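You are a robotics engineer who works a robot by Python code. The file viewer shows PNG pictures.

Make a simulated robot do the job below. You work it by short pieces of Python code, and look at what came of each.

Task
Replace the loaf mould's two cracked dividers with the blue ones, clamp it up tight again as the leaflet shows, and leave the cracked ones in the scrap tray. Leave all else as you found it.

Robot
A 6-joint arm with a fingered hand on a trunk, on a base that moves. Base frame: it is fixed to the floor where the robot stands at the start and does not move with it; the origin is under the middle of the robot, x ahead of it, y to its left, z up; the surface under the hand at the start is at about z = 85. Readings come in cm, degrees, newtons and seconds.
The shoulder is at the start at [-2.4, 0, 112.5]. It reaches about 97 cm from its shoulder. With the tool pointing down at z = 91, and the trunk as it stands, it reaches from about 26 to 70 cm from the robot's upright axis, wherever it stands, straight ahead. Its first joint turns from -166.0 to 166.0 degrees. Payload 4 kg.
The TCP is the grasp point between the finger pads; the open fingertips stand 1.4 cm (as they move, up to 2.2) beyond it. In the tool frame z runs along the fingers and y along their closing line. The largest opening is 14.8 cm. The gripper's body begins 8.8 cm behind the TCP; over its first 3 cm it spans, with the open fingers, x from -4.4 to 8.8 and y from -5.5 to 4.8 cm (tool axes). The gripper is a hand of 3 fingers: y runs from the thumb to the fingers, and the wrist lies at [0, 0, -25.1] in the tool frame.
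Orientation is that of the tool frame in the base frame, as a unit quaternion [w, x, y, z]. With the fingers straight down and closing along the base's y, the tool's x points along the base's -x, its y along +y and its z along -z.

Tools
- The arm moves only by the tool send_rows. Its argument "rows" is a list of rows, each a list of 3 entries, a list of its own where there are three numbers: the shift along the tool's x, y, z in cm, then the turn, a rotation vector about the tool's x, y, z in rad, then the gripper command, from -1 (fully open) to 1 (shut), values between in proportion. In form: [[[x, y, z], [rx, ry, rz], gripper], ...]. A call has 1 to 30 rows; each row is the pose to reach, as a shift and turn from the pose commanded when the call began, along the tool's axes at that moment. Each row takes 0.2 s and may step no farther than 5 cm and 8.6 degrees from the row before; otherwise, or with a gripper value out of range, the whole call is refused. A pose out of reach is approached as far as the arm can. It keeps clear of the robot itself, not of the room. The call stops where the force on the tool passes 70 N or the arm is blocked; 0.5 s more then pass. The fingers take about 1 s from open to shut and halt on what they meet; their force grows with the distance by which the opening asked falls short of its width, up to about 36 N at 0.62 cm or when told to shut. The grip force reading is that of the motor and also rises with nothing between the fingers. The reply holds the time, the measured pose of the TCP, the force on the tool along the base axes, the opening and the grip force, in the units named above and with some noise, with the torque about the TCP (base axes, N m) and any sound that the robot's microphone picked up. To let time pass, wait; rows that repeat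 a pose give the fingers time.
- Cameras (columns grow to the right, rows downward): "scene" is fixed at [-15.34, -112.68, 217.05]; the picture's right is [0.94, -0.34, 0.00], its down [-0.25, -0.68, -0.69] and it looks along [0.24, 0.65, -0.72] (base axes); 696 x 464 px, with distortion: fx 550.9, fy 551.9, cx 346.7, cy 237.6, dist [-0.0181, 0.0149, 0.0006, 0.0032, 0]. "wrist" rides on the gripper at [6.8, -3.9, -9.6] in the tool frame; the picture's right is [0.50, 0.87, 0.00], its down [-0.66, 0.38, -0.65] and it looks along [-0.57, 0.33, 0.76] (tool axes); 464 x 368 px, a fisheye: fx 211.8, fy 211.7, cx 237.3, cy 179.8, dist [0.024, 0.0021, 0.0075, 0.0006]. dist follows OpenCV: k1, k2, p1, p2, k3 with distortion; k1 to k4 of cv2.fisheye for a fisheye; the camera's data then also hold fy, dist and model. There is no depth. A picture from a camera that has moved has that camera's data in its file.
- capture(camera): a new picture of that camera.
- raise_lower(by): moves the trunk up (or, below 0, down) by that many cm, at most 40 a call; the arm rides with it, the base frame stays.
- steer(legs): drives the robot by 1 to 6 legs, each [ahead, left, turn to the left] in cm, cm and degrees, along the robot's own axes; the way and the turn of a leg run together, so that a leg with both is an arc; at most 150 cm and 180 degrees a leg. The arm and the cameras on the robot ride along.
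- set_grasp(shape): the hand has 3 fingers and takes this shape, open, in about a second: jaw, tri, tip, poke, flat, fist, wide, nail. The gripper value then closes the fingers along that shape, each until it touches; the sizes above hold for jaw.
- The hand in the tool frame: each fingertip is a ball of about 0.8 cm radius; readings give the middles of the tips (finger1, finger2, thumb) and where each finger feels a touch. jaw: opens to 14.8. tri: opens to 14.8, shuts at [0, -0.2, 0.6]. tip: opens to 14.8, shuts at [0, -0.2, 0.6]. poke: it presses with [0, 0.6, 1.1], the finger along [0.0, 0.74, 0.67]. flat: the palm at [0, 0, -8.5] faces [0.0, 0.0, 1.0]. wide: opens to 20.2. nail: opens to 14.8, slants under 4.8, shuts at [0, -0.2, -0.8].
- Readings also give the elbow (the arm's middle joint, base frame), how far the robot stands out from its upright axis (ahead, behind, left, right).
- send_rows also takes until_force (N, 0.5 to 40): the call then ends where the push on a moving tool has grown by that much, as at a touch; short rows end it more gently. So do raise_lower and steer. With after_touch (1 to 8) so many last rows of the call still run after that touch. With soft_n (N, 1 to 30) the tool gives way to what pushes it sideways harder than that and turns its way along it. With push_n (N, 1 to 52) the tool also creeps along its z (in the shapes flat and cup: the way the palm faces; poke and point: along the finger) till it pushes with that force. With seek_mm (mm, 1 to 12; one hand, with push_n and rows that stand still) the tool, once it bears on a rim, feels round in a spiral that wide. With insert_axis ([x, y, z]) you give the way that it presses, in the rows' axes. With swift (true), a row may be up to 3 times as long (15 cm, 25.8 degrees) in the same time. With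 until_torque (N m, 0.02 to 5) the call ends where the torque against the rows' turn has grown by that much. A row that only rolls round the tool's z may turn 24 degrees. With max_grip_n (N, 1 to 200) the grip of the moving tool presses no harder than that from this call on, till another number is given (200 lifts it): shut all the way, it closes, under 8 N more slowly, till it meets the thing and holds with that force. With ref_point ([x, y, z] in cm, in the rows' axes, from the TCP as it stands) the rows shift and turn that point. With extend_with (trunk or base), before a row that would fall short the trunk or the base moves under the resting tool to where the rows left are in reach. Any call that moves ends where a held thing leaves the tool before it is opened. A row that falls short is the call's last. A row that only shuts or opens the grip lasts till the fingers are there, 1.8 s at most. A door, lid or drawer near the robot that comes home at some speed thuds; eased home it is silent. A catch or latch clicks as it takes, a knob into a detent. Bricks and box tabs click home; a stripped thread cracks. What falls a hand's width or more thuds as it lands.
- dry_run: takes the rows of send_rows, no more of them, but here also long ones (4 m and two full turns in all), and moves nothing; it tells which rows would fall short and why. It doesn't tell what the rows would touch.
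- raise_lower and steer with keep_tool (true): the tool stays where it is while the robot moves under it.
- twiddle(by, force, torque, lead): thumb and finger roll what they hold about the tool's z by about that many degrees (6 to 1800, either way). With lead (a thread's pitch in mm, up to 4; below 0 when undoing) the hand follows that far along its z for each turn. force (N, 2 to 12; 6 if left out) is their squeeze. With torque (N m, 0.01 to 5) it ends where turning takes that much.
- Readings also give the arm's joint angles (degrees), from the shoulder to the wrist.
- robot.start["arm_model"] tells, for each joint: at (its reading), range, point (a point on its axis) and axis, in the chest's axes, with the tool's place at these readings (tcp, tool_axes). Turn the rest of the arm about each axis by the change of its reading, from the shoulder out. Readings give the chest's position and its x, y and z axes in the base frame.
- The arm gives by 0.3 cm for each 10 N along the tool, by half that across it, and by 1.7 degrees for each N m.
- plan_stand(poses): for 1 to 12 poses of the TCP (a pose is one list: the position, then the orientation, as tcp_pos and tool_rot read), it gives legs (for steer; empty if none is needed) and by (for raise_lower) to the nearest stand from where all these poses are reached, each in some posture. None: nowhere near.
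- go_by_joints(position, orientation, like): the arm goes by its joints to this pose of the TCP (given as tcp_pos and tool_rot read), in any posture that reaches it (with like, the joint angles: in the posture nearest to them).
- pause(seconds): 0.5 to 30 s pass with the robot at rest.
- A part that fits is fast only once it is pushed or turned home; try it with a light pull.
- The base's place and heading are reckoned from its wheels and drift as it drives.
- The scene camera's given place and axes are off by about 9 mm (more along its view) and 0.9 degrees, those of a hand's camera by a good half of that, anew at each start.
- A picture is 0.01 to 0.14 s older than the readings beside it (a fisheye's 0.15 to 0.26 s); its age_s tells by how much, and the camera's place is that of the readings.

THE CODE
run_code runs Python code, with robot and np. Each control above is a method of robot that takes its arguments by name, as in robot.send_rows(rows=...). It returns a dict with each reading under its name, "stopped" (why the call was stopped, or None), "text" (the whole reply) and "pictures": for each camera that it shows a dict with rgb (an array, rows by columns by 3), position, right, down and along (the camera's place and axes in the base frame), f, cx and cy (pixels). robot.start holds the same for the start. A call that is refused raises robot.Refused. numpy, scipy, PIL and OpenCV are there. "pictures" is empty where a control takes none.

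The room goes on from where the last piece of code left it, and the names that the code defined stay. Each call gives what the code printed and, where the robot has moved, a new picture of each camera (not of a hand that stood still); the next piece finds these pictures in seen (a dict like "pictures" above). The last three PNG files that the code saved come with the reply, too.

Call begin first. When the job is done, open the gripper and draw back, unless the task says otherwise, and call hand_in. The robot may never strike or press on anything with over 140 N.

Request:
begin()

```text
The code runs in /workdir/runs/start0.
clock: 0.0
tcp_pos: [44.66, -36.24, 111.28]
tool_rot: [0.0, 0.0, 1.0, 0.0]
contact_force: [1.0, 0.2, -1.0]
torque: [0.02, -0.01, -0.01]
grip_width: 14.81
finger_force: 0.0
shape: jaw
fingertips: [[7.07, 4.16, 0.62], [-7.06, 4.07, 0.59], [0.04, -8.2, 0.58]]
joint angles: [39.7, 29.9, 0.0, 67.6, 5.0, 76.7, -130.6]
elbow: [18.4, -14.17, 140.4]
trunk travel left (down, up): [-27.5, 4.2]
robot x, y, heading: [-0.27, -0.4, -0.2]
stands out: [53.0, 27.8, 35.7, 45.3]
chest position: [-5.42, 0.01, 113.01]
chest axes: [[0.9912, 0.0, -0.1322], [0.0, 1.0, 0.0], [0.1322, 0.0, 0.9912]]
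at 0 s; pictures: scene, wrist
```

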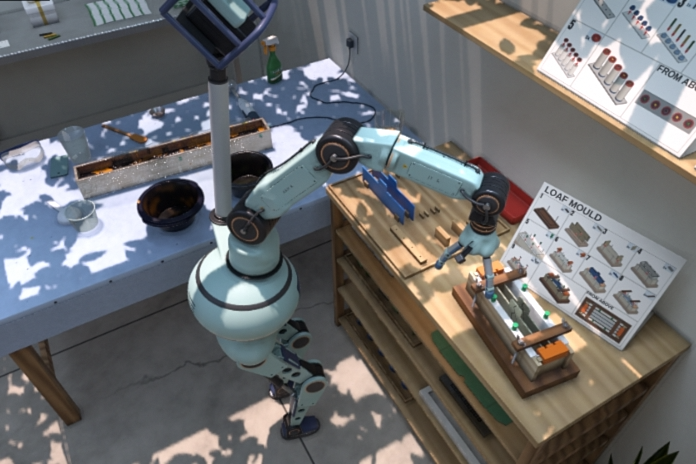

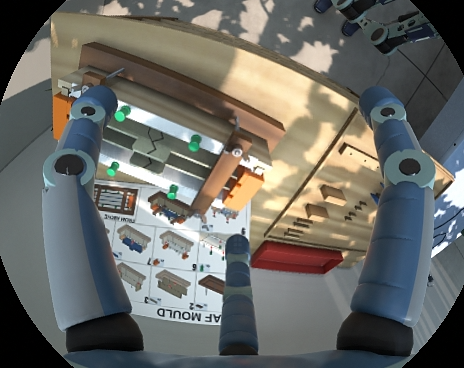

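```python
import numpy as np, cv2
from PIL import Image
print(robot.start.keys())
for k,v in robot.start['pictures'].items():
    print(k,{a:(b if a!='rgb' else b.shape) for a,b in v.items()})
print(robot.start['arm_model'])
def crop(img,x0,y0,x1,y1,s,name,rot=0):
    a=img[y0:y1,x0:x1]
    a=cv2.resize(a,None,fx=s,fy=s,interpolation=cv2.INTER_CUBIC)
    if rot: a=np.rot90(a,rot)
    Image.fromarray(np.ascontiguousarray(a)).save(name)
sc=robot.start['pictures']['scene']['rgb']; wr=robot.start['pictures']['wrist']['rgb']
crop(sc,490,170,696,360,5,'a.png')
crop(sc,330,140,600,410,4,'b.png')
crop(wr,40,20,400,340,3,'c.png',2)
```

```text
dict_keys(['stopped', 'text', 'clock', 'tcp_pos', 'tool_rot', 'contact_force', 'torque', 'grip_width', 'finger_force', 'shape', 'fingertips', 'joint angles', 'elbow', 'trunk travel left (down, up)', 'robot x, y, heading', 'stands out', 'chest position', 'chest axes', 'pictures', 'arm_model'])
scene {'position': array([ -15.34, -112.68,  217.05]), 'right': array([ 0.9396, -0.3424,  0.    ]), 'down': array([-0.2476, -0.6794, -0.6907]), 'along': array([ 0.2365,  0.6489, -0.7231]), 'f': 550.9, 'cx': 346.7, 'cy': 237.6, 'fy': 551.9, 'dist': array([-0.0181,  0.0149,  0.0006,  0.0032,  0.    ]), 'model': 'radial', 'age_s': 0.039, 'rgb': (464, 696, 3)}
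wrist {'position': array([ 37.94, -40.21, 120.9 ]), 'right': array([-0.4999,  0.8661,  0.0009]), 'down': array([0.6564, 0.3782, 0.6528]), 'along': array([ 0.5651,  0.3269, -0.7575]), 'f': 211.8, 'cx': 237.3, 'cy': 179.8, 'fy': 211.7, 'dist': array([0.024 , 0.0021, 0.0075, 0.0006]), 'model': 'fisheye', 'age_s': 0.189, 'rgb': (368, 464, 3)}
{'at': [39.74, 29.89, 0.0, 67.59, 4.98, 76.72, -130.63], 'range': [[-164.0, 164.0], [-84.0, 118.0], [0.0, 0.0], [2.0, 147.0], [-164.0, 164.0], [-115.0, 115.0], [-172.0, 172.0]], 'point': [[3.0, 0.0, -16.75], [3.0, 0.0, 0.0], [7.3, -3.58, 9.74], [19.88, -14.03, 30.57], [28.69, -21.36, 32.9], [46.61, -36.26, 29.84], [47.54, -36.26, 22.9]], 'axis': [[0.0, 0.0, -1.0], [0.6393, 0.769, 0.0], [0.0, 0.0, 0.0], [0.6393, 0.769, 0.0], [0.7625, -0.6338, -0.1301], [0.6455, 0.7589, 0.086], [0.1321, -0.0001, -0.9912]], 'slides': [False, False, False, False, False, False, False], 'tcp': [49.92, -36.26, 4.99], 'tool_axes': [[-0.9912, 0.0001, -0.1321], [0.0001, 1.0, -0.0001], [0.1321, -0.0001, -0.9912]]}
at 0 s; pictures: a.png, b.png, c.png
```

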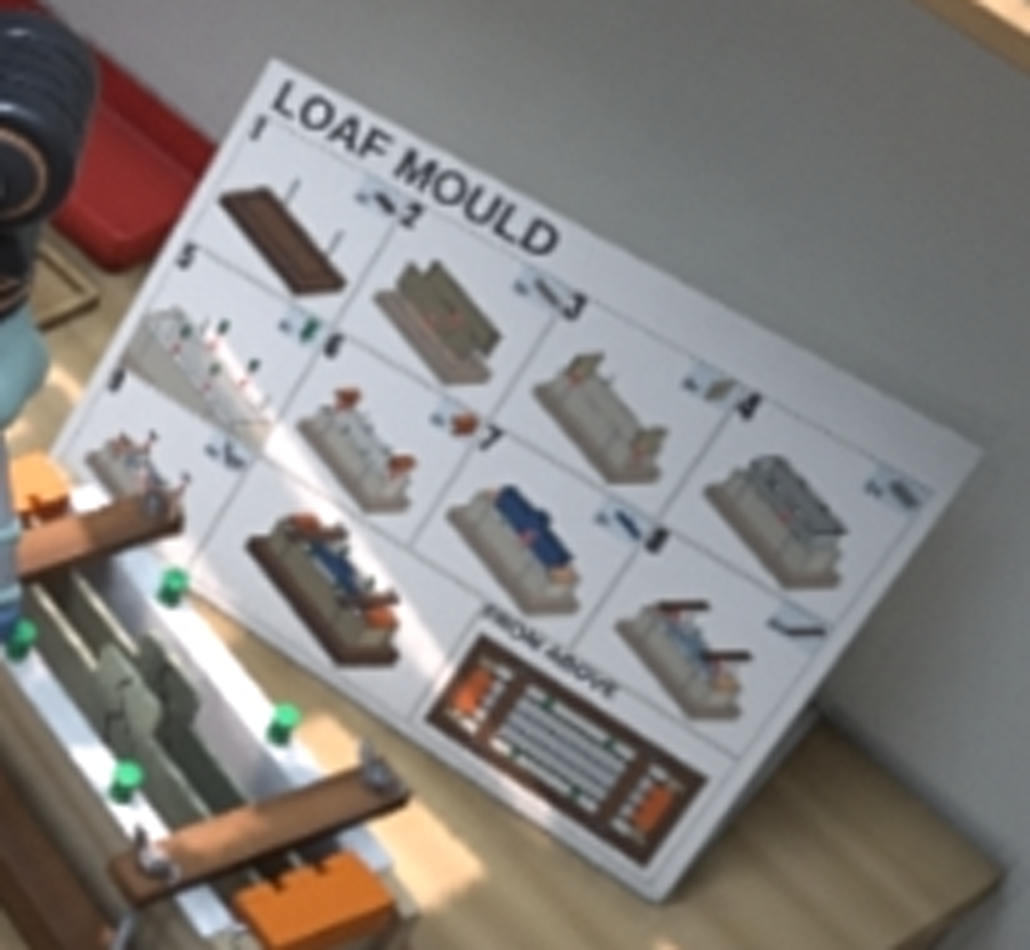

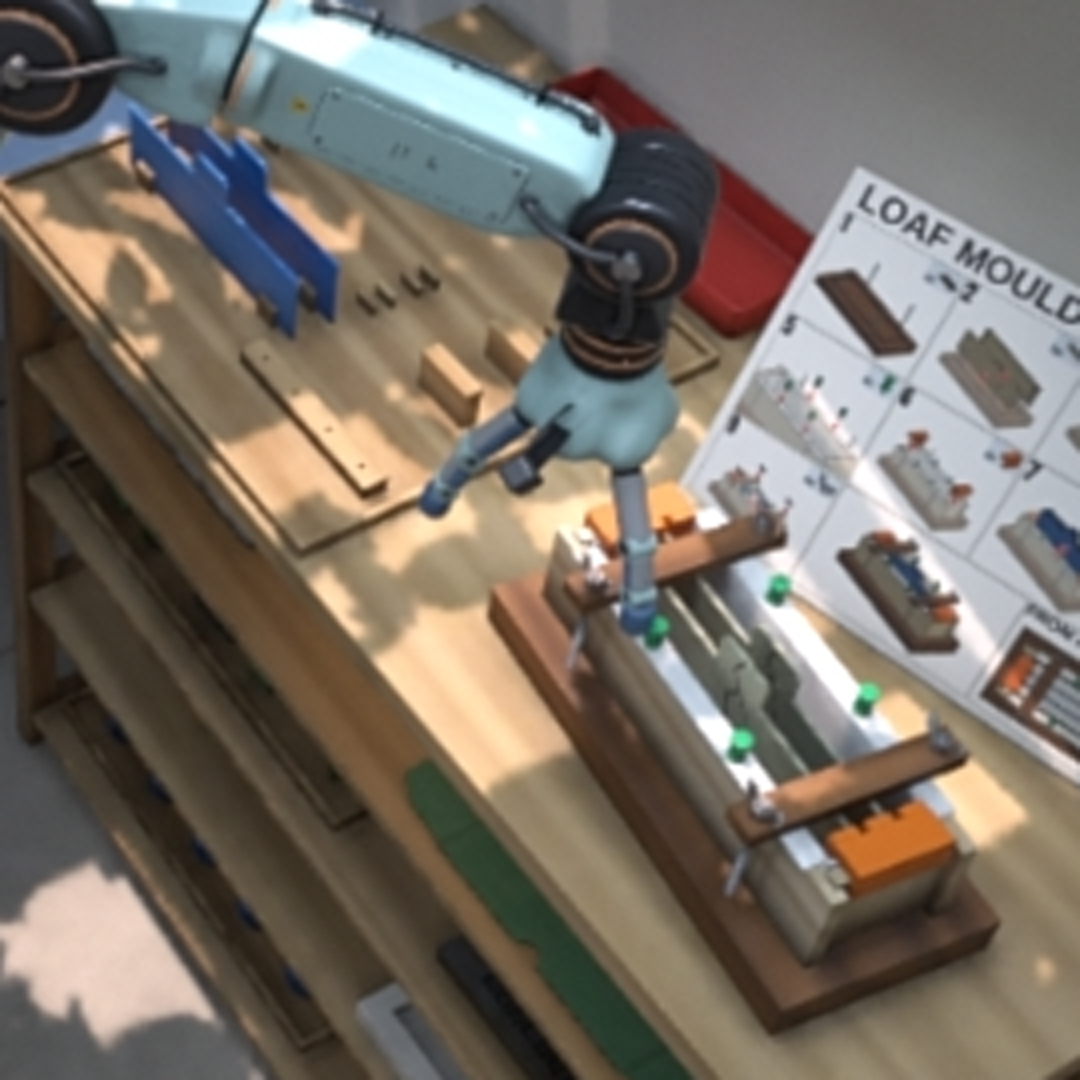

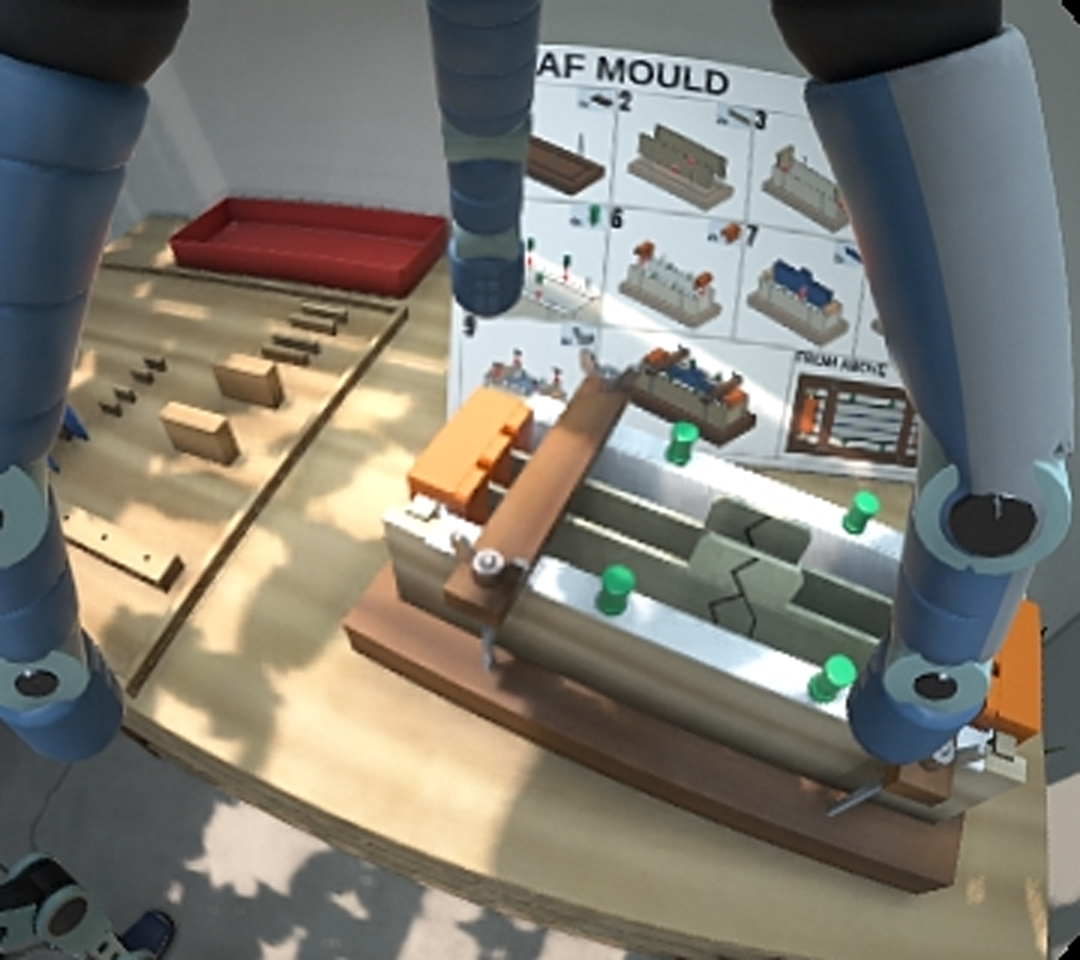

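```python
from scipy.spatial.transform import Rotation as Rot, Slerp
import time, pickle
np.set_printoptions(precision=2,suppress=True,linewidth=150)
def q2R(q): return Rot.from_quat([q[1],q[2],q[3],q[0]]).as_matrix()
def R2q(R):
    q=Rot.from_matrix(R).as_quat(); return [q[3],q[0],q[1],q[2]]
def camK(c): return np.array([[c['f'],0,c['cx']],[0,c.get('fy',c['f']),c['cy']],[0,0,1.]])
def camR(c): return np.array([c['right'],c['down'],c['along']]).T
def ray(c,uv):
    p=np.array(uv,float).reshape(-1,1,2)
    if c['model']=='fisheye':
        x=(p[:,0,0]-c['cx'])/c['f']; y=(p[:,0,1]-c['cy'])/c['fy']
        td=np.hypot(x,y); k=c['dist']; t=td.copy()
        for i in range(20):
            t=td/(1+k[0]*t**2+k[1]*t**4+k[2]*t**6+k[3]*t**8)
        s=np.sin(t)/np.maximum(td,1e-9)
        d=np.stack([x*s,y*s,np.cos(t)],1)
    else:
        n=cv2.undistortPoints(p,camK(c),np.array(c['dist'])).reshape(-1,2)
        d=np.c_[n,np.ones(len(n))]
    d=d@camR(c).T; d/=np.linalg.norm(d,axis=1)[:,None]
    return d[0] if np.ndim(uv)==1 else d
def proj(c,P):
    P=np.array(P,float); one=P.ndim==1
    X=(P.reshape(-1,3)-c['position'])@camR(c)
    if c['model']=='fisheye':
        r=np.hypot(X[:,0],X[:,1]); t=np.arctan2(r,X[:,2]); k=c['dist']
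        td=t*(1+k[0]*t**2+k[1]*t**4+k[2]*t**6+k[3]*t**8)
        s=td/np.maximum(r,1e-9)
        uv=np.stack([c['f']*X[:,0]*s+c['cx'],c['fy']*X[:,1]*s+c['cy']],1)
    else:
        uv=cv2.projectPoints(X,np.zeros(3),np.zeros(3),camK(c),np.array(c['dist']))[0].reshape(-1,2)
    return uv[0] if one else uv
def onz(c,uv,z):
    d=ray(c,uv); return c['position']+d*((z-c['position'][2])/d[...,2])[...,None] if np.ndim(uv)>1 else c['position']+d*((z-c['position'][2])/d[2])
def tri(obs):
    A=np.zeros((3,3)); b=np.zeros(3)
    for c,uv in obs:
        d=ray(c,uv); M=np.eye(3)-np.outer(d,d); A+=M; b+=M@c['position']
    P=np.linalg.solve(A,b)
    return P,[np.round(proj(c,P)-uv,1).tolist() for c,uv in obs]
S0=robot.start['pictures']['scene']; W0=robot.start['pictures']['wrist']
def sb(x,y): return (330+(x+.5)/4-.5,140+(y+.5)/4-.5)
def wc(x,y): return (399-((x+.5)/3-.5),339-((y+.5)/3-.5))
pairs={'nutNL':((595,570),(487,562)),'nutFL':((767,515),(607,372)),'pin1':((657,625),(618,577)),'pin2':((779,583),(684,431)),'pin3':((741,738),(839,667)),'pin4':((868,693),(864,501)),
'base NL':((490,590),(345,625)),'baseNR':((775,1005),(920,875)),'blk':((437,345),(178,404))}
for k,(a,b) in pairs.items(): print(k,*tri([(S0,sb(*a)),(W0,wc(*b))]))
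for k,uv in {'leafBL':(500,262),'leafBR':(622,350),'tableNR':(537,445),'tableFR':(690,344),'tableNL':(328,186),'tableFL':(451,141),'trayR':(513,224),'blueR1':(402,224),'blueR2':(413,220),'trayboard':(405,278),'tb2':(510,228)}.items(): print(k,onz(S0,uv,85))
```

```text
nutNL [ 54.68 -30.81  92.39] [[-1.4, 0.9], [-1.3, 2.7]]
nutFL [ 68.38 -31.67  95.06] [[0.3, -1.6], [-0.8, -2.3]]
pin1 [ 55.84 -37.58  93.93] [[-0.3, 0.3], [-0.2, 0.7]]
pin2 [ 65.65 -37.62  95.19] [[0.6, -1.3], [-0.3, -2.3]]
pin3 [ 54.81 -49.07  96.21] [[-0.5, 0.5], [-0.5, 1.4]]
pin4 [ 65.17 -48.66  96.23] [[0.4, -0.6], [0.0, -1.1]]
base NL [ 50.41 -23.66  84.54] [[-3.3, -1.3], [-5.5, 1.0]]
baseNR [ 51.38 -62.23  85.36] [[-2.4, 0.9], [-2.0, 3.2]]
blk [52.75 -8.84 95.56] [[-0.7, 0.5], [-0.7, 1.2]]
leafBL [ 69.94 -20.9   85.  ]
leafBR [ 84.8  -60.75  85.  ]
tableNR [ 47.48 -75.69  85.  ]
tableFR [103.96 -65.65  85.  ]
tableNL [30.33 32.53 85.  ]
tableFL [85.  41.5 85. ]
trayR [83.01 -7.49 85.  ]
blueR1 [47.66  5.38 85.  ]
blueR2 [51.97  5.87 85.  ]
trayboard [ 38.89 -16.58  85.  ]
tb2 [81.04 -8.8  85.  ]
at 0 s; pictures: none, as the robot has not moved
```

```python
R0=np.diag([-1.,1,-1])
def Rz(d): return Rot.from_euler('z',d,degrees=True).as_matrix()
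def Rx(d): return Rot.from_euler('x',d,degrees=True).as_matrix()
def Ry(d): return Rot.from_euler('y',d,degrees=True).as_matrix()
def Rd(yaw): return Rz(yaw)@R0
class St: pass
S=St(); S.r=robot.start; S.g=-1.0
S.p=np.array(robot.start['tcp_pos'],float); S.R=q2R(robot.start['tool_rot'])   # commanded pose (tracked)
PICS={}
def meas(r=None):
    r=r or S.r
    return np.array(r['tcp_pos'],float),q2R(r['tool_rot'])
def yawof(R): return np.degrees(np.arctan2(-R[1,0],-R[0,0]))
def show(r=None,tag=''):
    r=r or S.r
    p,R=meas(r)
    print(tag,'t=%.1f'%r['clock'],'p',p,'yaw %.1f'%yawof(R),'z',R[:,2].round(3),'F',r['contact_force'],'T',r['torque'],'w',r['grip_width'],'ff',r['finger_force'],'stop',r['stopped'])
def sync():
    S.p,S.R=meas()
def mkrows(poses,p0=None,R0_=None):
    p0=S.p if p0 is None else p0; R0_=S.R if R0_ is None else R0_
    return [[(R0_.T@(p-p0)).tolist(),Rot.from_matrix(R0_.T@R).as_rotvec().tolist(),float(g)] for p,R,g in poses]
def send(poses,**kw):
    r=robot.send_rows(rows=mkrows(poses),**kw); S.r=r
    S.g=poses[-1][2]
    if r['stopped'] or any(k in kw for k in('push_n','soft_n')): sync()
    else: S.p,S.R=np.array(poses[-1][0],float),poses[-1][1]
    return r
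def interp(p,R,g=None,step=3.0,astep=7.0):
    p=np.array(p,float); g=S.g if g is None else g
    rv=Rot.from_matrix(S.R.T@R).as_rotvec()
    n=int(max(1,np.ceil(np.linalg.norm(p-S.p)/step),np.ceil(np.degrees(np.linalg.norm(rv))/astep)))
    return [(S.p+(p-S.p)*i/n,S.R@Rot.from_rotvec(rv*i/n).as_matrix(),g) for i in range(1,n+1)]
def move(p=None,R=None,g=None,step=3.0,astep=7.0,quiet=False,**kw):
    p=S.p if p is None else p; R=S.R if R is None else R
    P=interp(p,R,g,step,astep)
    for i in range(0,len(P),30):
        r=send(P[i:i+30],**kw)
        if r['stopped']: break
    if not quiet or r['stopped']: show()
    return r
def dry(p,R):
    r=robot.dry_run(rows=mkrows([(np.array(p,float),R,S.g)])); print(r['text']); return r
def snap(name,cam='wrist'):
    r=robot.capture(camera=cam); c=r['pictures'][cam]; c=dict(c); c['tcp']=meas(); PICS[name]=c; return c
def save(img,name,s=1,rot=0):
    if s!=1: img=cv2.resize(img,None,fx=s,fy=s,interpolation=cv2.INTER_CUBIC)
    Image.fromarray(np.ascontiguousarray(np.rot90(img,rot))).save(name)
def rect(c,center,right,up,w,h,ppc):
    # orthographic re-sampling of the plane through center
    right=np.array(right,float); up=np.array(up,float)
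    W=int(w*ppc);H=int(h*ppc)
    u,v=np.meshgrid((np.arange(W)-W/2)/ppc,-(np.arange(H)-H/2)/ppc)
    P=np.array(center,float)+u[...,None]*right+v[...,None]*up
    uv=proj(c,P.reshape(-1,3)).reshape(H,W,2).astype(np.float32)
    return cv2.remap(c['rgb'],uv[...,0],uv[...,1],cv2.INTER_CUBIC)
def view(c,target,fov=40,size=900,up=(0,0,1)):
    d=np.array(target,float)-c['position']; D=np.linalg.norm(d); d/=D
    r=np.cross(d,up); r/=np.linalg.norm(r); u=np.cross(r,d)
    w=2*D*np.tan(np.radians(fov/2))
    return rect(c,target,r,u,w,w,size/w)
Rl=Ry(-20)@Rd(-30)
print(Rl@np.array([-0.57,0.33,0.76]))
dry([62,-38,112],Rl)
move([58,-38,113],Rl)
print(S.r['text'])
```

```text
[ 0.88  0.   -0.49]
every row is in reach
fingertips at the last pose, as now bent (base frame): [[58.4, -30.9, 110.0], [70.0, -38.0, 114.2], [58.4, -45.1, 110.0]]
 t=1.7 p [ 58.1  -37.98 113.04] yaw -31.8 z [ 0.34 -0.   -0.94] F [-0.1, -0.3, -0.2] T [0.0, 0.0, -0.02] w 14.81 ff 0.1 stop None
clock: 1.7
tcp_pos: [58.1, -37.98, 113.04]
tool_rot: [0.165, 0.257, 0.951, 0.044]
contact_force: [-0.1, -0.3, -0.2]
torque: [0.0, 0.0, -0.02]
grip_width: 14.81
finger_force: 0.1
shape: jaw
fingertips: [[7.07, 4.16, 0.62], [-7.06, 4.07, 0.59], [0.04, -8.2, 0.58]]
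joint angles: [38.1, 40.3, 0.0, 48.4, 17.5, 70.1, -100.8]
elbow: [22.31, -16.72, 135.72]
joints allow a turn about the tool's z of: [270.0, -70.0]
trunk travel left (down, up): [-27.5, 4.2]
robot x, y, heading: [-0.27, -0.4, -0.2]
stands out: [67.1, 27.8, 35.7, 46.3]
chest position: [-5.42, 0.01, 113.01]
chest axes: [[0.9912, 0.0, -0.1322], [0.0, 1.0, 0.0], [0.1322, 0.0, 0.9912]]
at 2 s; pictures: scene, wrist
```

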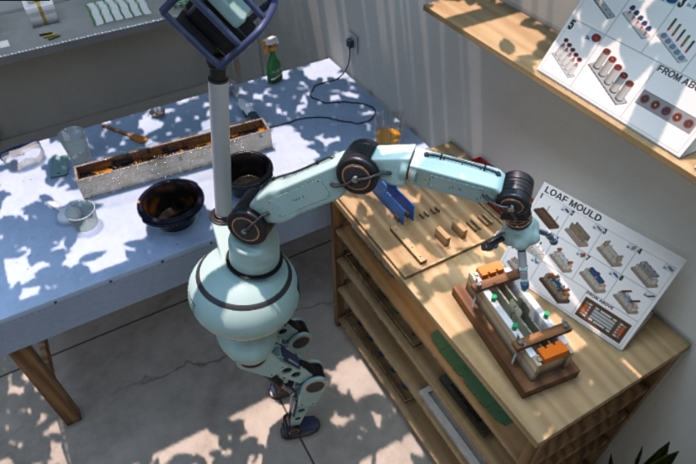

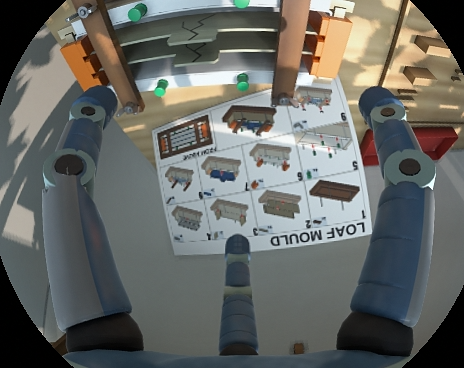

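```python
c=snap('L1'); 
for k,(a,b) in {'TL':((544,181),(372,236)),'TR':((686,260),(174,255)),'BR':((622,350),(152,129))}.items(): print(k,*tri([(S0,a),(c,b)]))
save(c['rgb'][60:280,130:390],'a.png',4,2)
save(seen['scene']['rgb'][140:300,330:540],'b.png',5)
```

```text
TL [ 80.39 -15.54 112.22] [[-3.7, -2.5], [-7.0, -0.1]]
TR [ 98.73 -54.11 111.18] [[0.2, -2.4], [-1.6, -1.9]]
BR [ 85.87 -60.12  82.91] [[-1.0, 1.1], [0.4, 1.5]]
at 2 s; pictures: a.png, b.png
```

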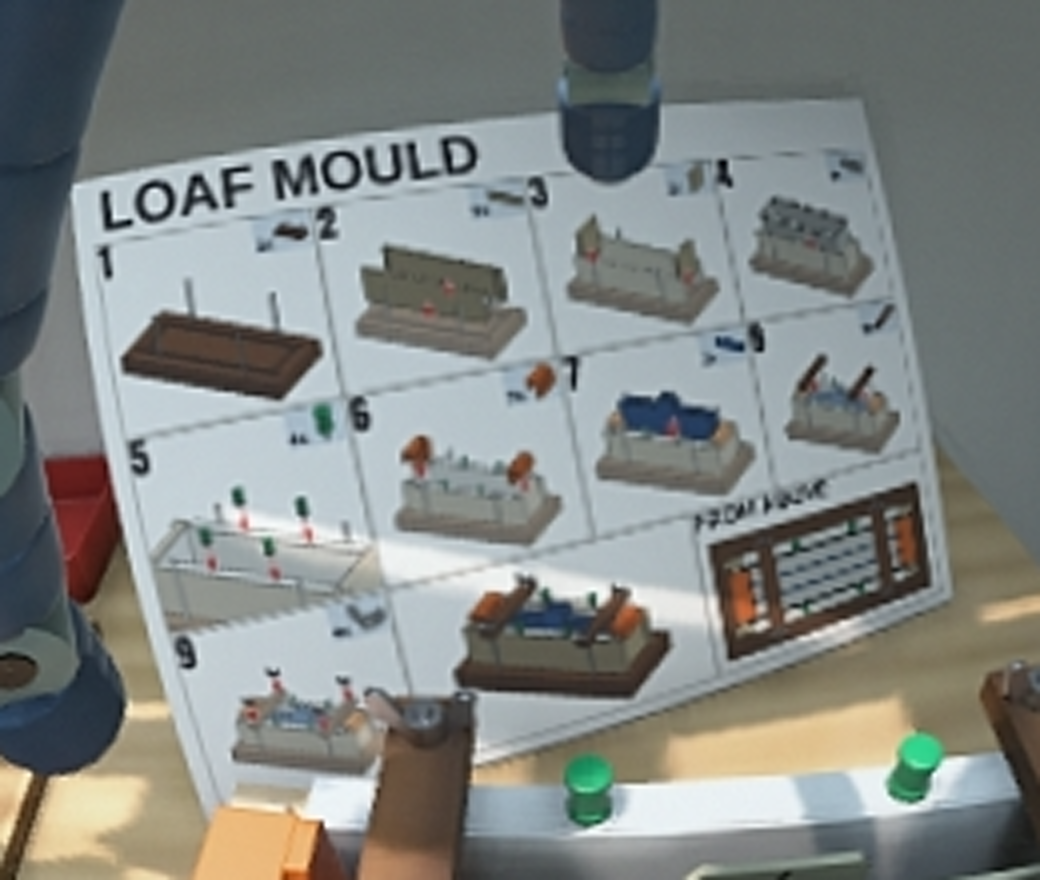

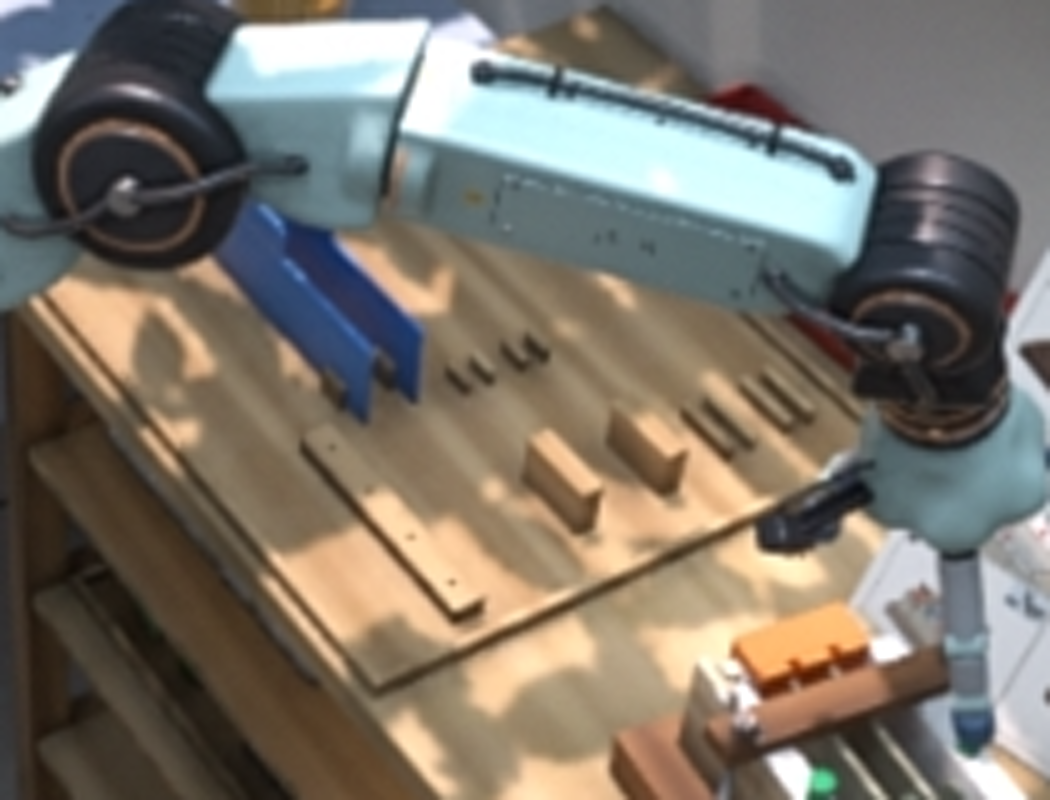

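```python
Rl=Ry(-22)@Rd(-25)
dry([72,-43,111],Rl)
q=R2q(Rd(-90))
print(robot.plan_stand(poses=[[54.5,-31,98]+q,[68.5,-31,98]+q,[68.5,-57,98]+q,[54.5,-57,98]+q,[68.5,-57,108]+q,[48,17,95]+q,[61,-43,115]+q])['text'])
print(robot.plan_stand(poses=[[54.5,-31,98]+q,[68.5,-31,98]+q,[68.5,-57,98]+q,[54.5,-57,98]+q,[68.5,-57,108]+q,[48,17,95]+q,[61,-43,115]+q,[82,8,95]+q])['text'])
```

```text
would fall short: row 1 (row 1: the arm is stretched; short by 10.4 cm and 4.0 degrees; no clear posture reaches the last pose from here; it does with the base 20.0 cm ahead and 0.0 to the left; with extend_with the robot looks for a place from which the rows are in reach)
fingertips at the last pose, as now bent (base frame): [[67.9, -36.3, 108.7], [79.9, -42.3, 113.5], [69.1, -50.4, 109.2]]
legs: [[15.0, -37.5, 0.0]]
by: 0.0
legs: None
by: None
at 2 s; pictures: scene, wrist
```

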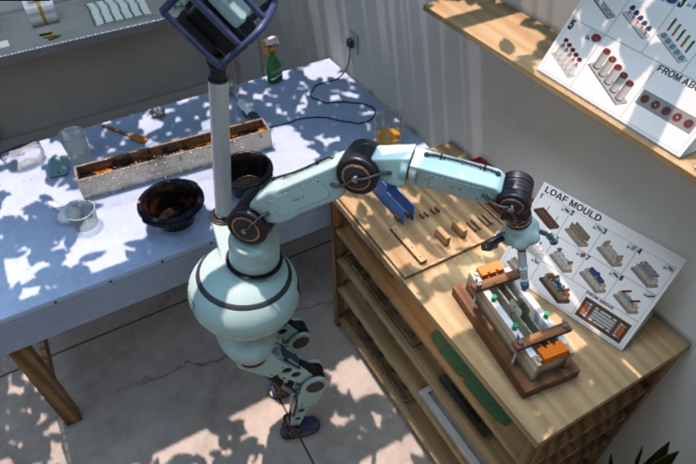

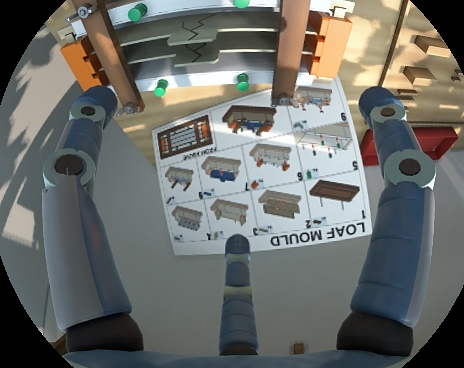

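```python
move([52,-20,116],Rd(-30))
move([56,-3,112],Ry(8)@Rd(-30))
c=snap('B1')
save(c['rgb'],'a.png',2.5,2)
print(onz(S0,(290,432),0),onz(S0,(318,424),0))
```

```text
t=3.6 p [ 52.06 -19.83 116.02] yaw -29.9 z [-0. -0. -1.] F [-0.9, 0.4, -1.1] T [0.01, 0.02, -0.02] w 14.81 ff 0.0 stop None
 t=5.2 p [ 56.03  -2.95 112.13] yaw -30.4 z [-0.14 -0.   -0.99] F [0.2, -0.3, -0.1] T [0.02, 0.0, -0.02] w 14.81 ff 0.1 stop None
[ -3.72 -12.89   0.  ] [  8.1  -13.53   0.  ]
at 5 s; pictures: scene, wrist, a.png
```

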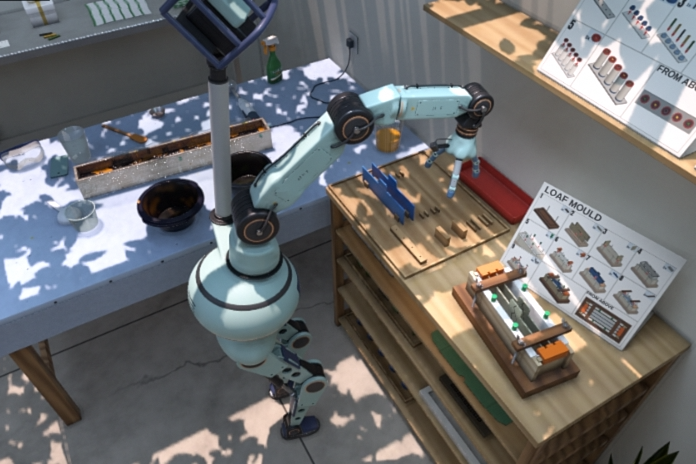

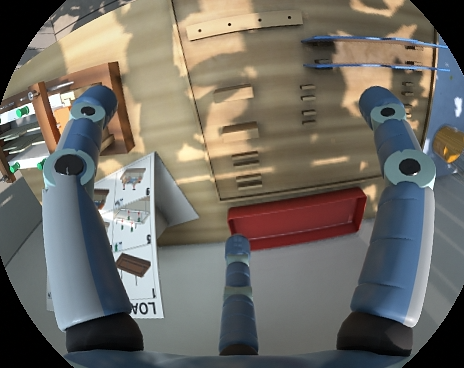

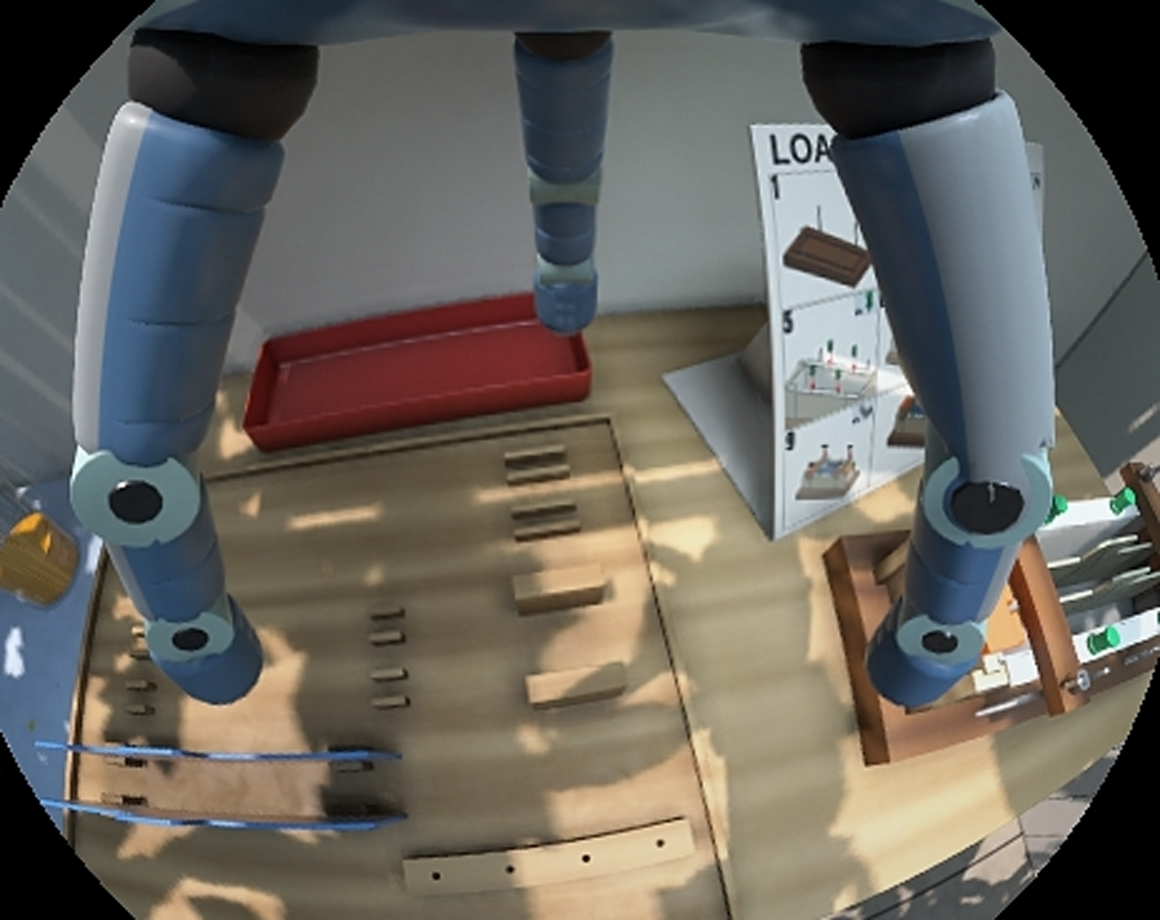

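```python
move([42,-3,116],Rd(-30))
r=robot.steer(legs=[[15,-35,0]]); S.r=r; sync(); print(r['text'])
```

```text
t=6.6 p [ 41.92  -2.96 116.07] yaw -30.0 z [ 0.  0. -1.] F [0.4, -0.5, 1.7] T [0.0, -0.01, 0.0] w 14.81 ff 0.1 stop None
clock: 10.4
tcp_pos: [56.91, -37.37, 116.07]
tool_rot: [-0.001, 0.257, 0.966, 0.0]
contact_force: [0.6, -1.2, 0.2]
torque: [0.02, 0.01, 0.01]
grip_width: 14.81
finger_force: 0.0
shape: jaw
fingertips: [[7.07, 4.16, 0.62], [-7.06, 4.07, 0.59], [0.04, -8.2, 0.58]]
joint angles: [4.3, 3.0, 0.0, 98.2, 0.6, 71.4, -64.4]
elbow: [23.31, -34.86, 148.57]
trunk travel left (down, up): [-27.5, 4.2]
robot x, y, heading: [14.98, -34.74, 0.3]
stands out: [51.1, 27.8, 35.7, 26.0]
chest position: [9.54, -34.65, 112.94]
chest axes: [[0.9912, 0.0044, -0.1323], [-0.0045, 1.0, -0.0002], [0.1323, 0.0008, 0.9912]]
at 10 s; pictures: scene, wrist
```

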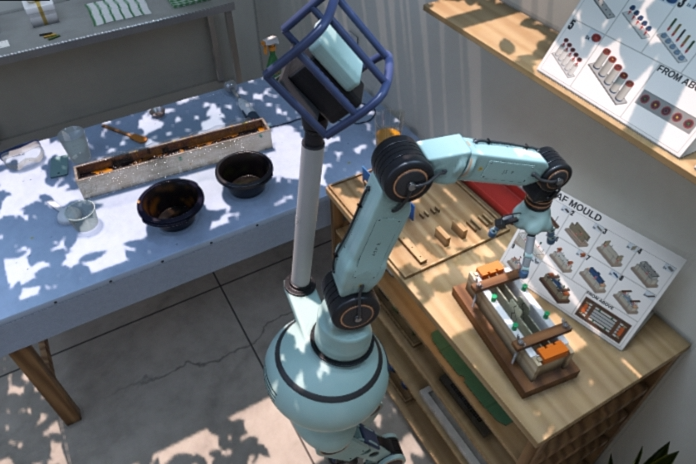

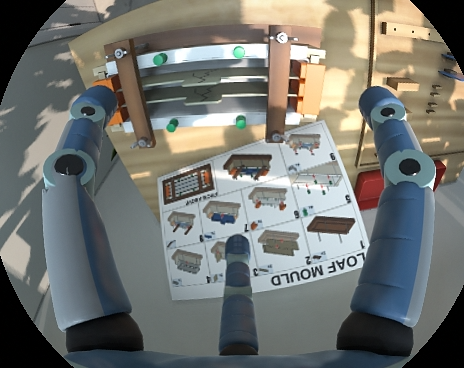

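```python
snap('M1')
for z in (130,140,150,160):
    print(z,onz(S0,(424,6),z),onz(S0,(695,170),z))
Rl=Ry(-14)@Rd(-15)
move([70,-42,108],Rl)
c=snap('L2')
save(c['rgb'],'a.png',3,2)
```

```text
130 [ 79.74  65.86 130.  ] [102.   -42.29 130.  ]
140 [ 68.81  45.35 140.  ] [ 88.52 -50.37 140.  ]
150 [ 57.89  24.84 150.  ] [ 75.04 -58.46 150.  ]
160 [ 46.97   4.33 160.  ] [ 61.56 -66.55 160.  ]
 t=12.1 p [ 69.97 -42.14 108.07] yaw -15.6 z [ 0.24  0.   -0.97] F [-0.5, -0.2, -0.2] T [-0.03, -0.02, -0.01] w 14.81 ff 0.1 stop None
at 12 s; pictures: scene, wrist, a.png
```

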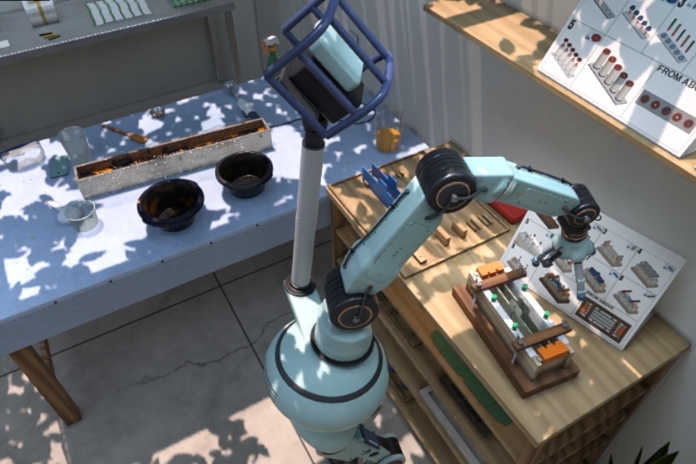

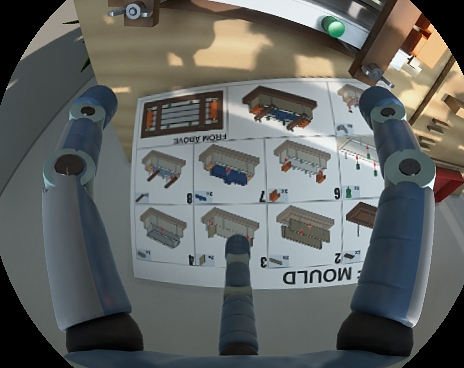

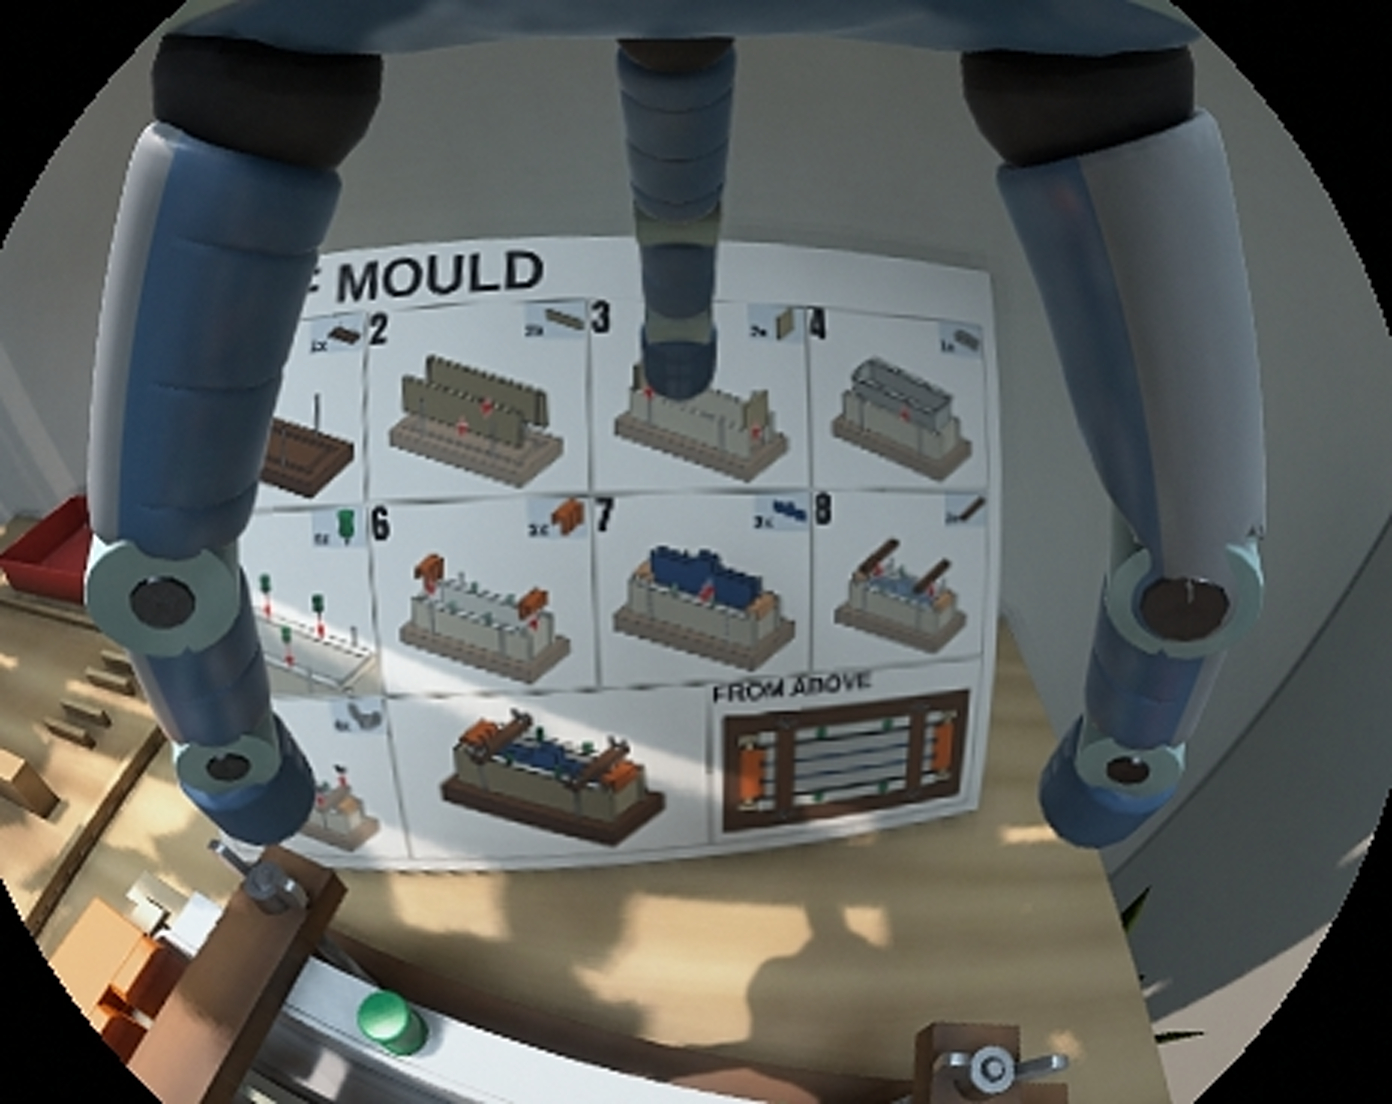

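```python
CAMOFF=np.array([6.8,-3.9,-9.6]); CAMAX=np.array([-0.5651,0.3269,0.7575])
def lookpose(target,dist,R):
    return np.array(target,float)-R@CAMAX*dist-R@CAMOFF
R1=Ry(20)@Rd(-30)
move([56,-43,108],R1)
c=snap('M2'); save(c['rgb'],'a.png',3,2)
save(seen['scene']['rgb'][0:200,400:696],'b.png',3)
```

```text
t=13.7 p [ 56.   -43.18 108.11] yaw -31.6 z [-0.34  0.   -0.94] F [-0.2, -0.3, -0.7] T [-0.02, 0.02, 0.03] w 14.81 ff 0.2 stop None
at 14 s; pictures: scene, wrist, a.png, b.png
```

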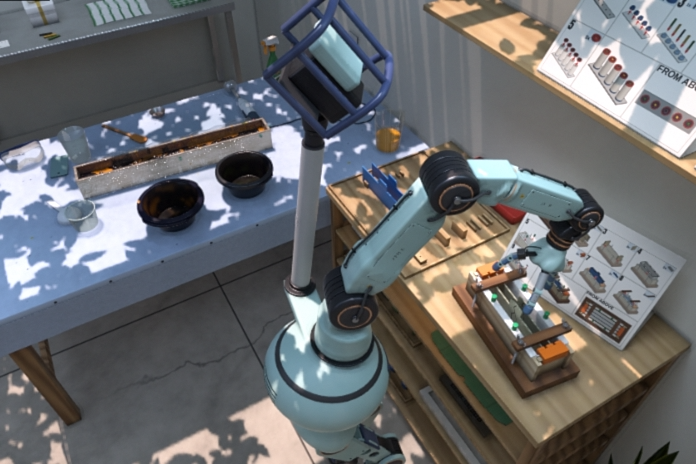

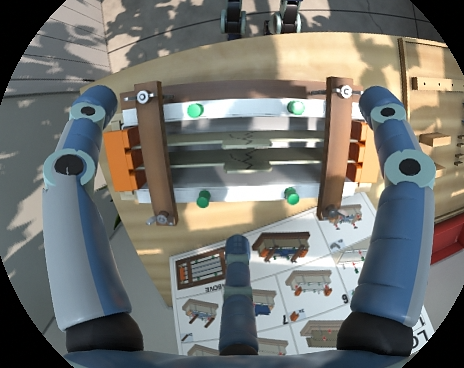

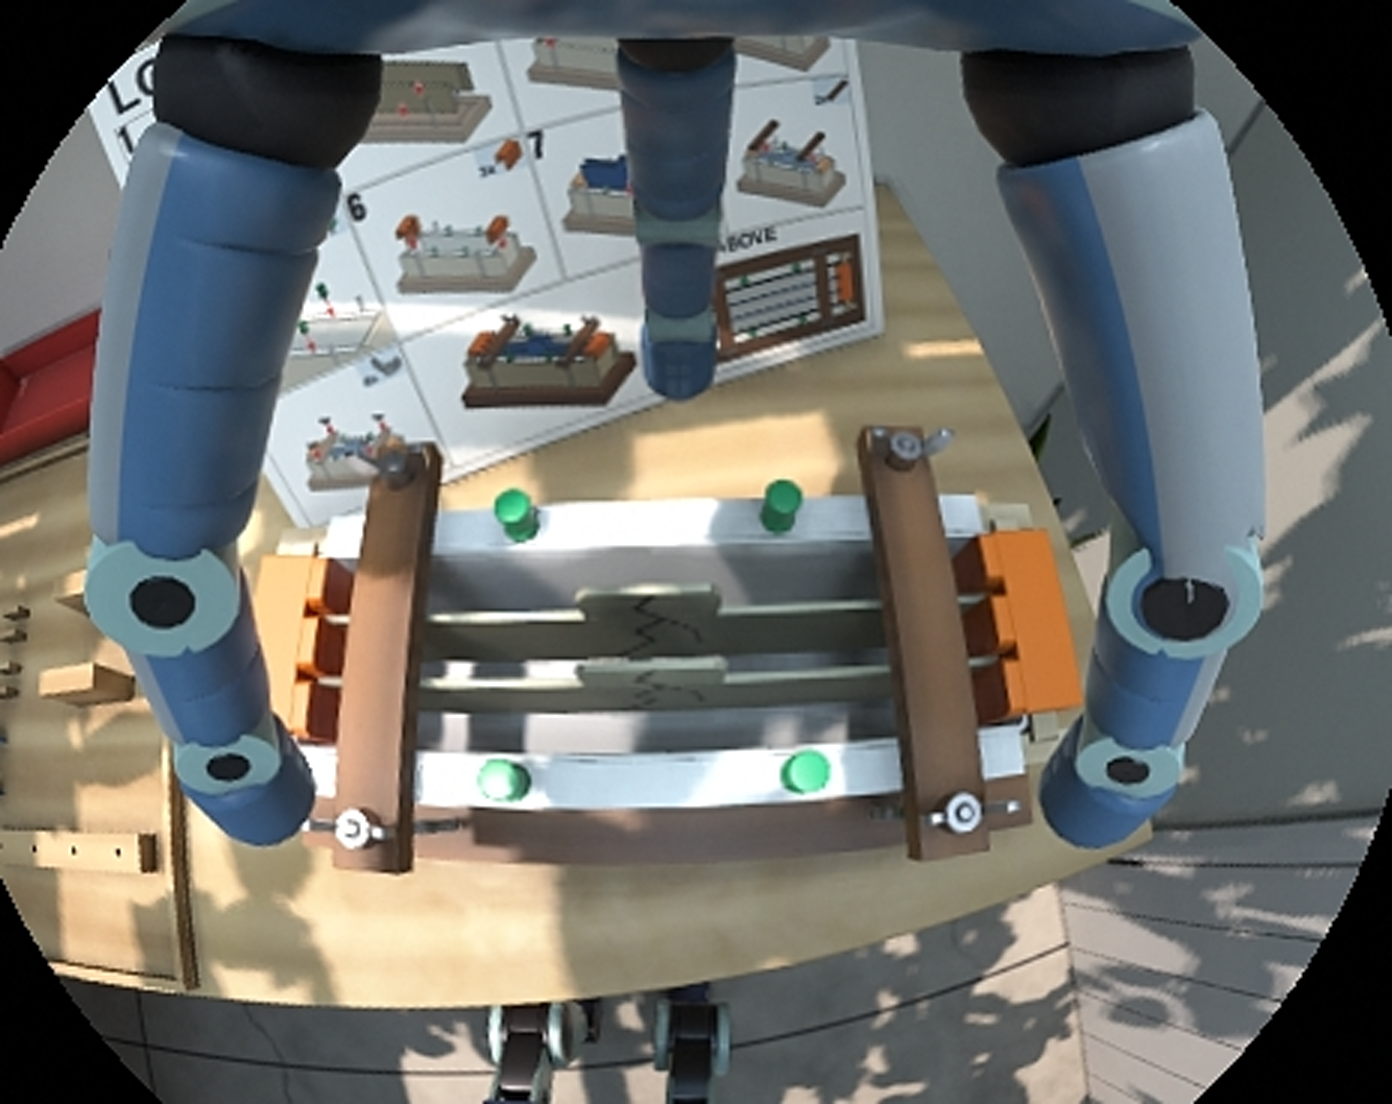

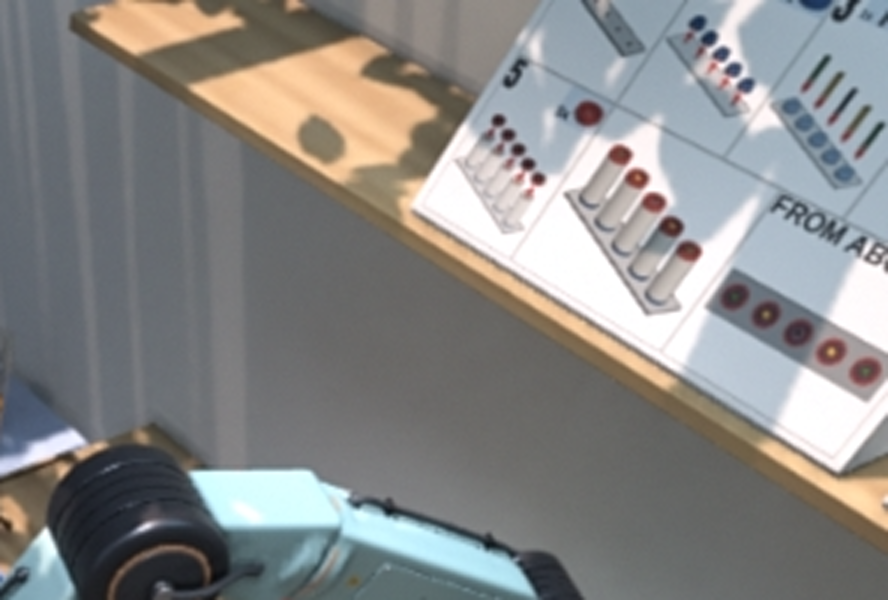

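```python
def onplane(c,uv,P0,n):
    d=ray(c,uv); n=np.array(n,float); return c['position']+d*((np.array(P0,float)-c['position'])@n/(d@n))
nw=np.array([107.1,19,0])
for uv in [(503,2),(557,31)]: print(onplane(S0,uv,[85,41.5,85],nw))
ctr=np.array([60.5,-43.3,96])
views=[('C1',Rd(-30),[57,-43,106]),('C2',Rd(-75),[57,-39,106]),('C3',Rd(-120),[60,-41,106]),('C4',Rd(-165),[62,-41,106]),('C5',Rd(-210),[62,-43,106])]
for n,R,p in views:
    r=move(p,R)
    robot.pause(seconds=0.5); snap(n)
im=np.vstack([np.hstack([PICS[n]['rgb'] for n in ('C1','C2','C3')]),np.hstack([PICS[n]['rgb'] for n in ('C4','C5','M2')])])
save(im,'a.png',1.2)
```

```text
[ 87.18  29.19 145.09]
[ 91.12   6.98 145.26]
 t=14.7 p [ 56.99 -43.2  105.98] yaw -30.0 z [ 0.  0. -1.] F [0.2, -1.2, 0.3] T [-0.03, -0.02, -0.02] w 14.81 ff 0.1 stop None
 t=16.9 p [ 56.95 -39.05 106.02] yaw -75.0 z [ 0.  0. -1.] F [-0.8, 0.5, -0.6] T [-0.02, 0.0, 0.02] w 14.81 ff 0.1 stop None
 t=19.2 p [ 59.95 -41.14 106.1 ] yaw -120.0 z [-0.  0. -1.] F [-0.8, 0.3, -0.1] T [0.0, 0.0, 0.02] w 14.81 ff 0.1 stop None
 t=21.4 p [ 61.89 -41.   106.12] yaw -165.1 z [-0.    0.01 -1.  ] F [-0.9, 0.3, -0.2] T [0.01, 0.01, -0.01] w 14.81 ff 0.0 stop None
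 t=23.6 p [ 61.98 -43.13 105.94] yaw 149.7 z [-0.  0. -1.] F [0.1, -0.2, 0.1] T [0.03, -0.01, 0.0] w 14.81 ff 0.0 stop None
at 24 s; pictures: scene, wrist, a.png
```

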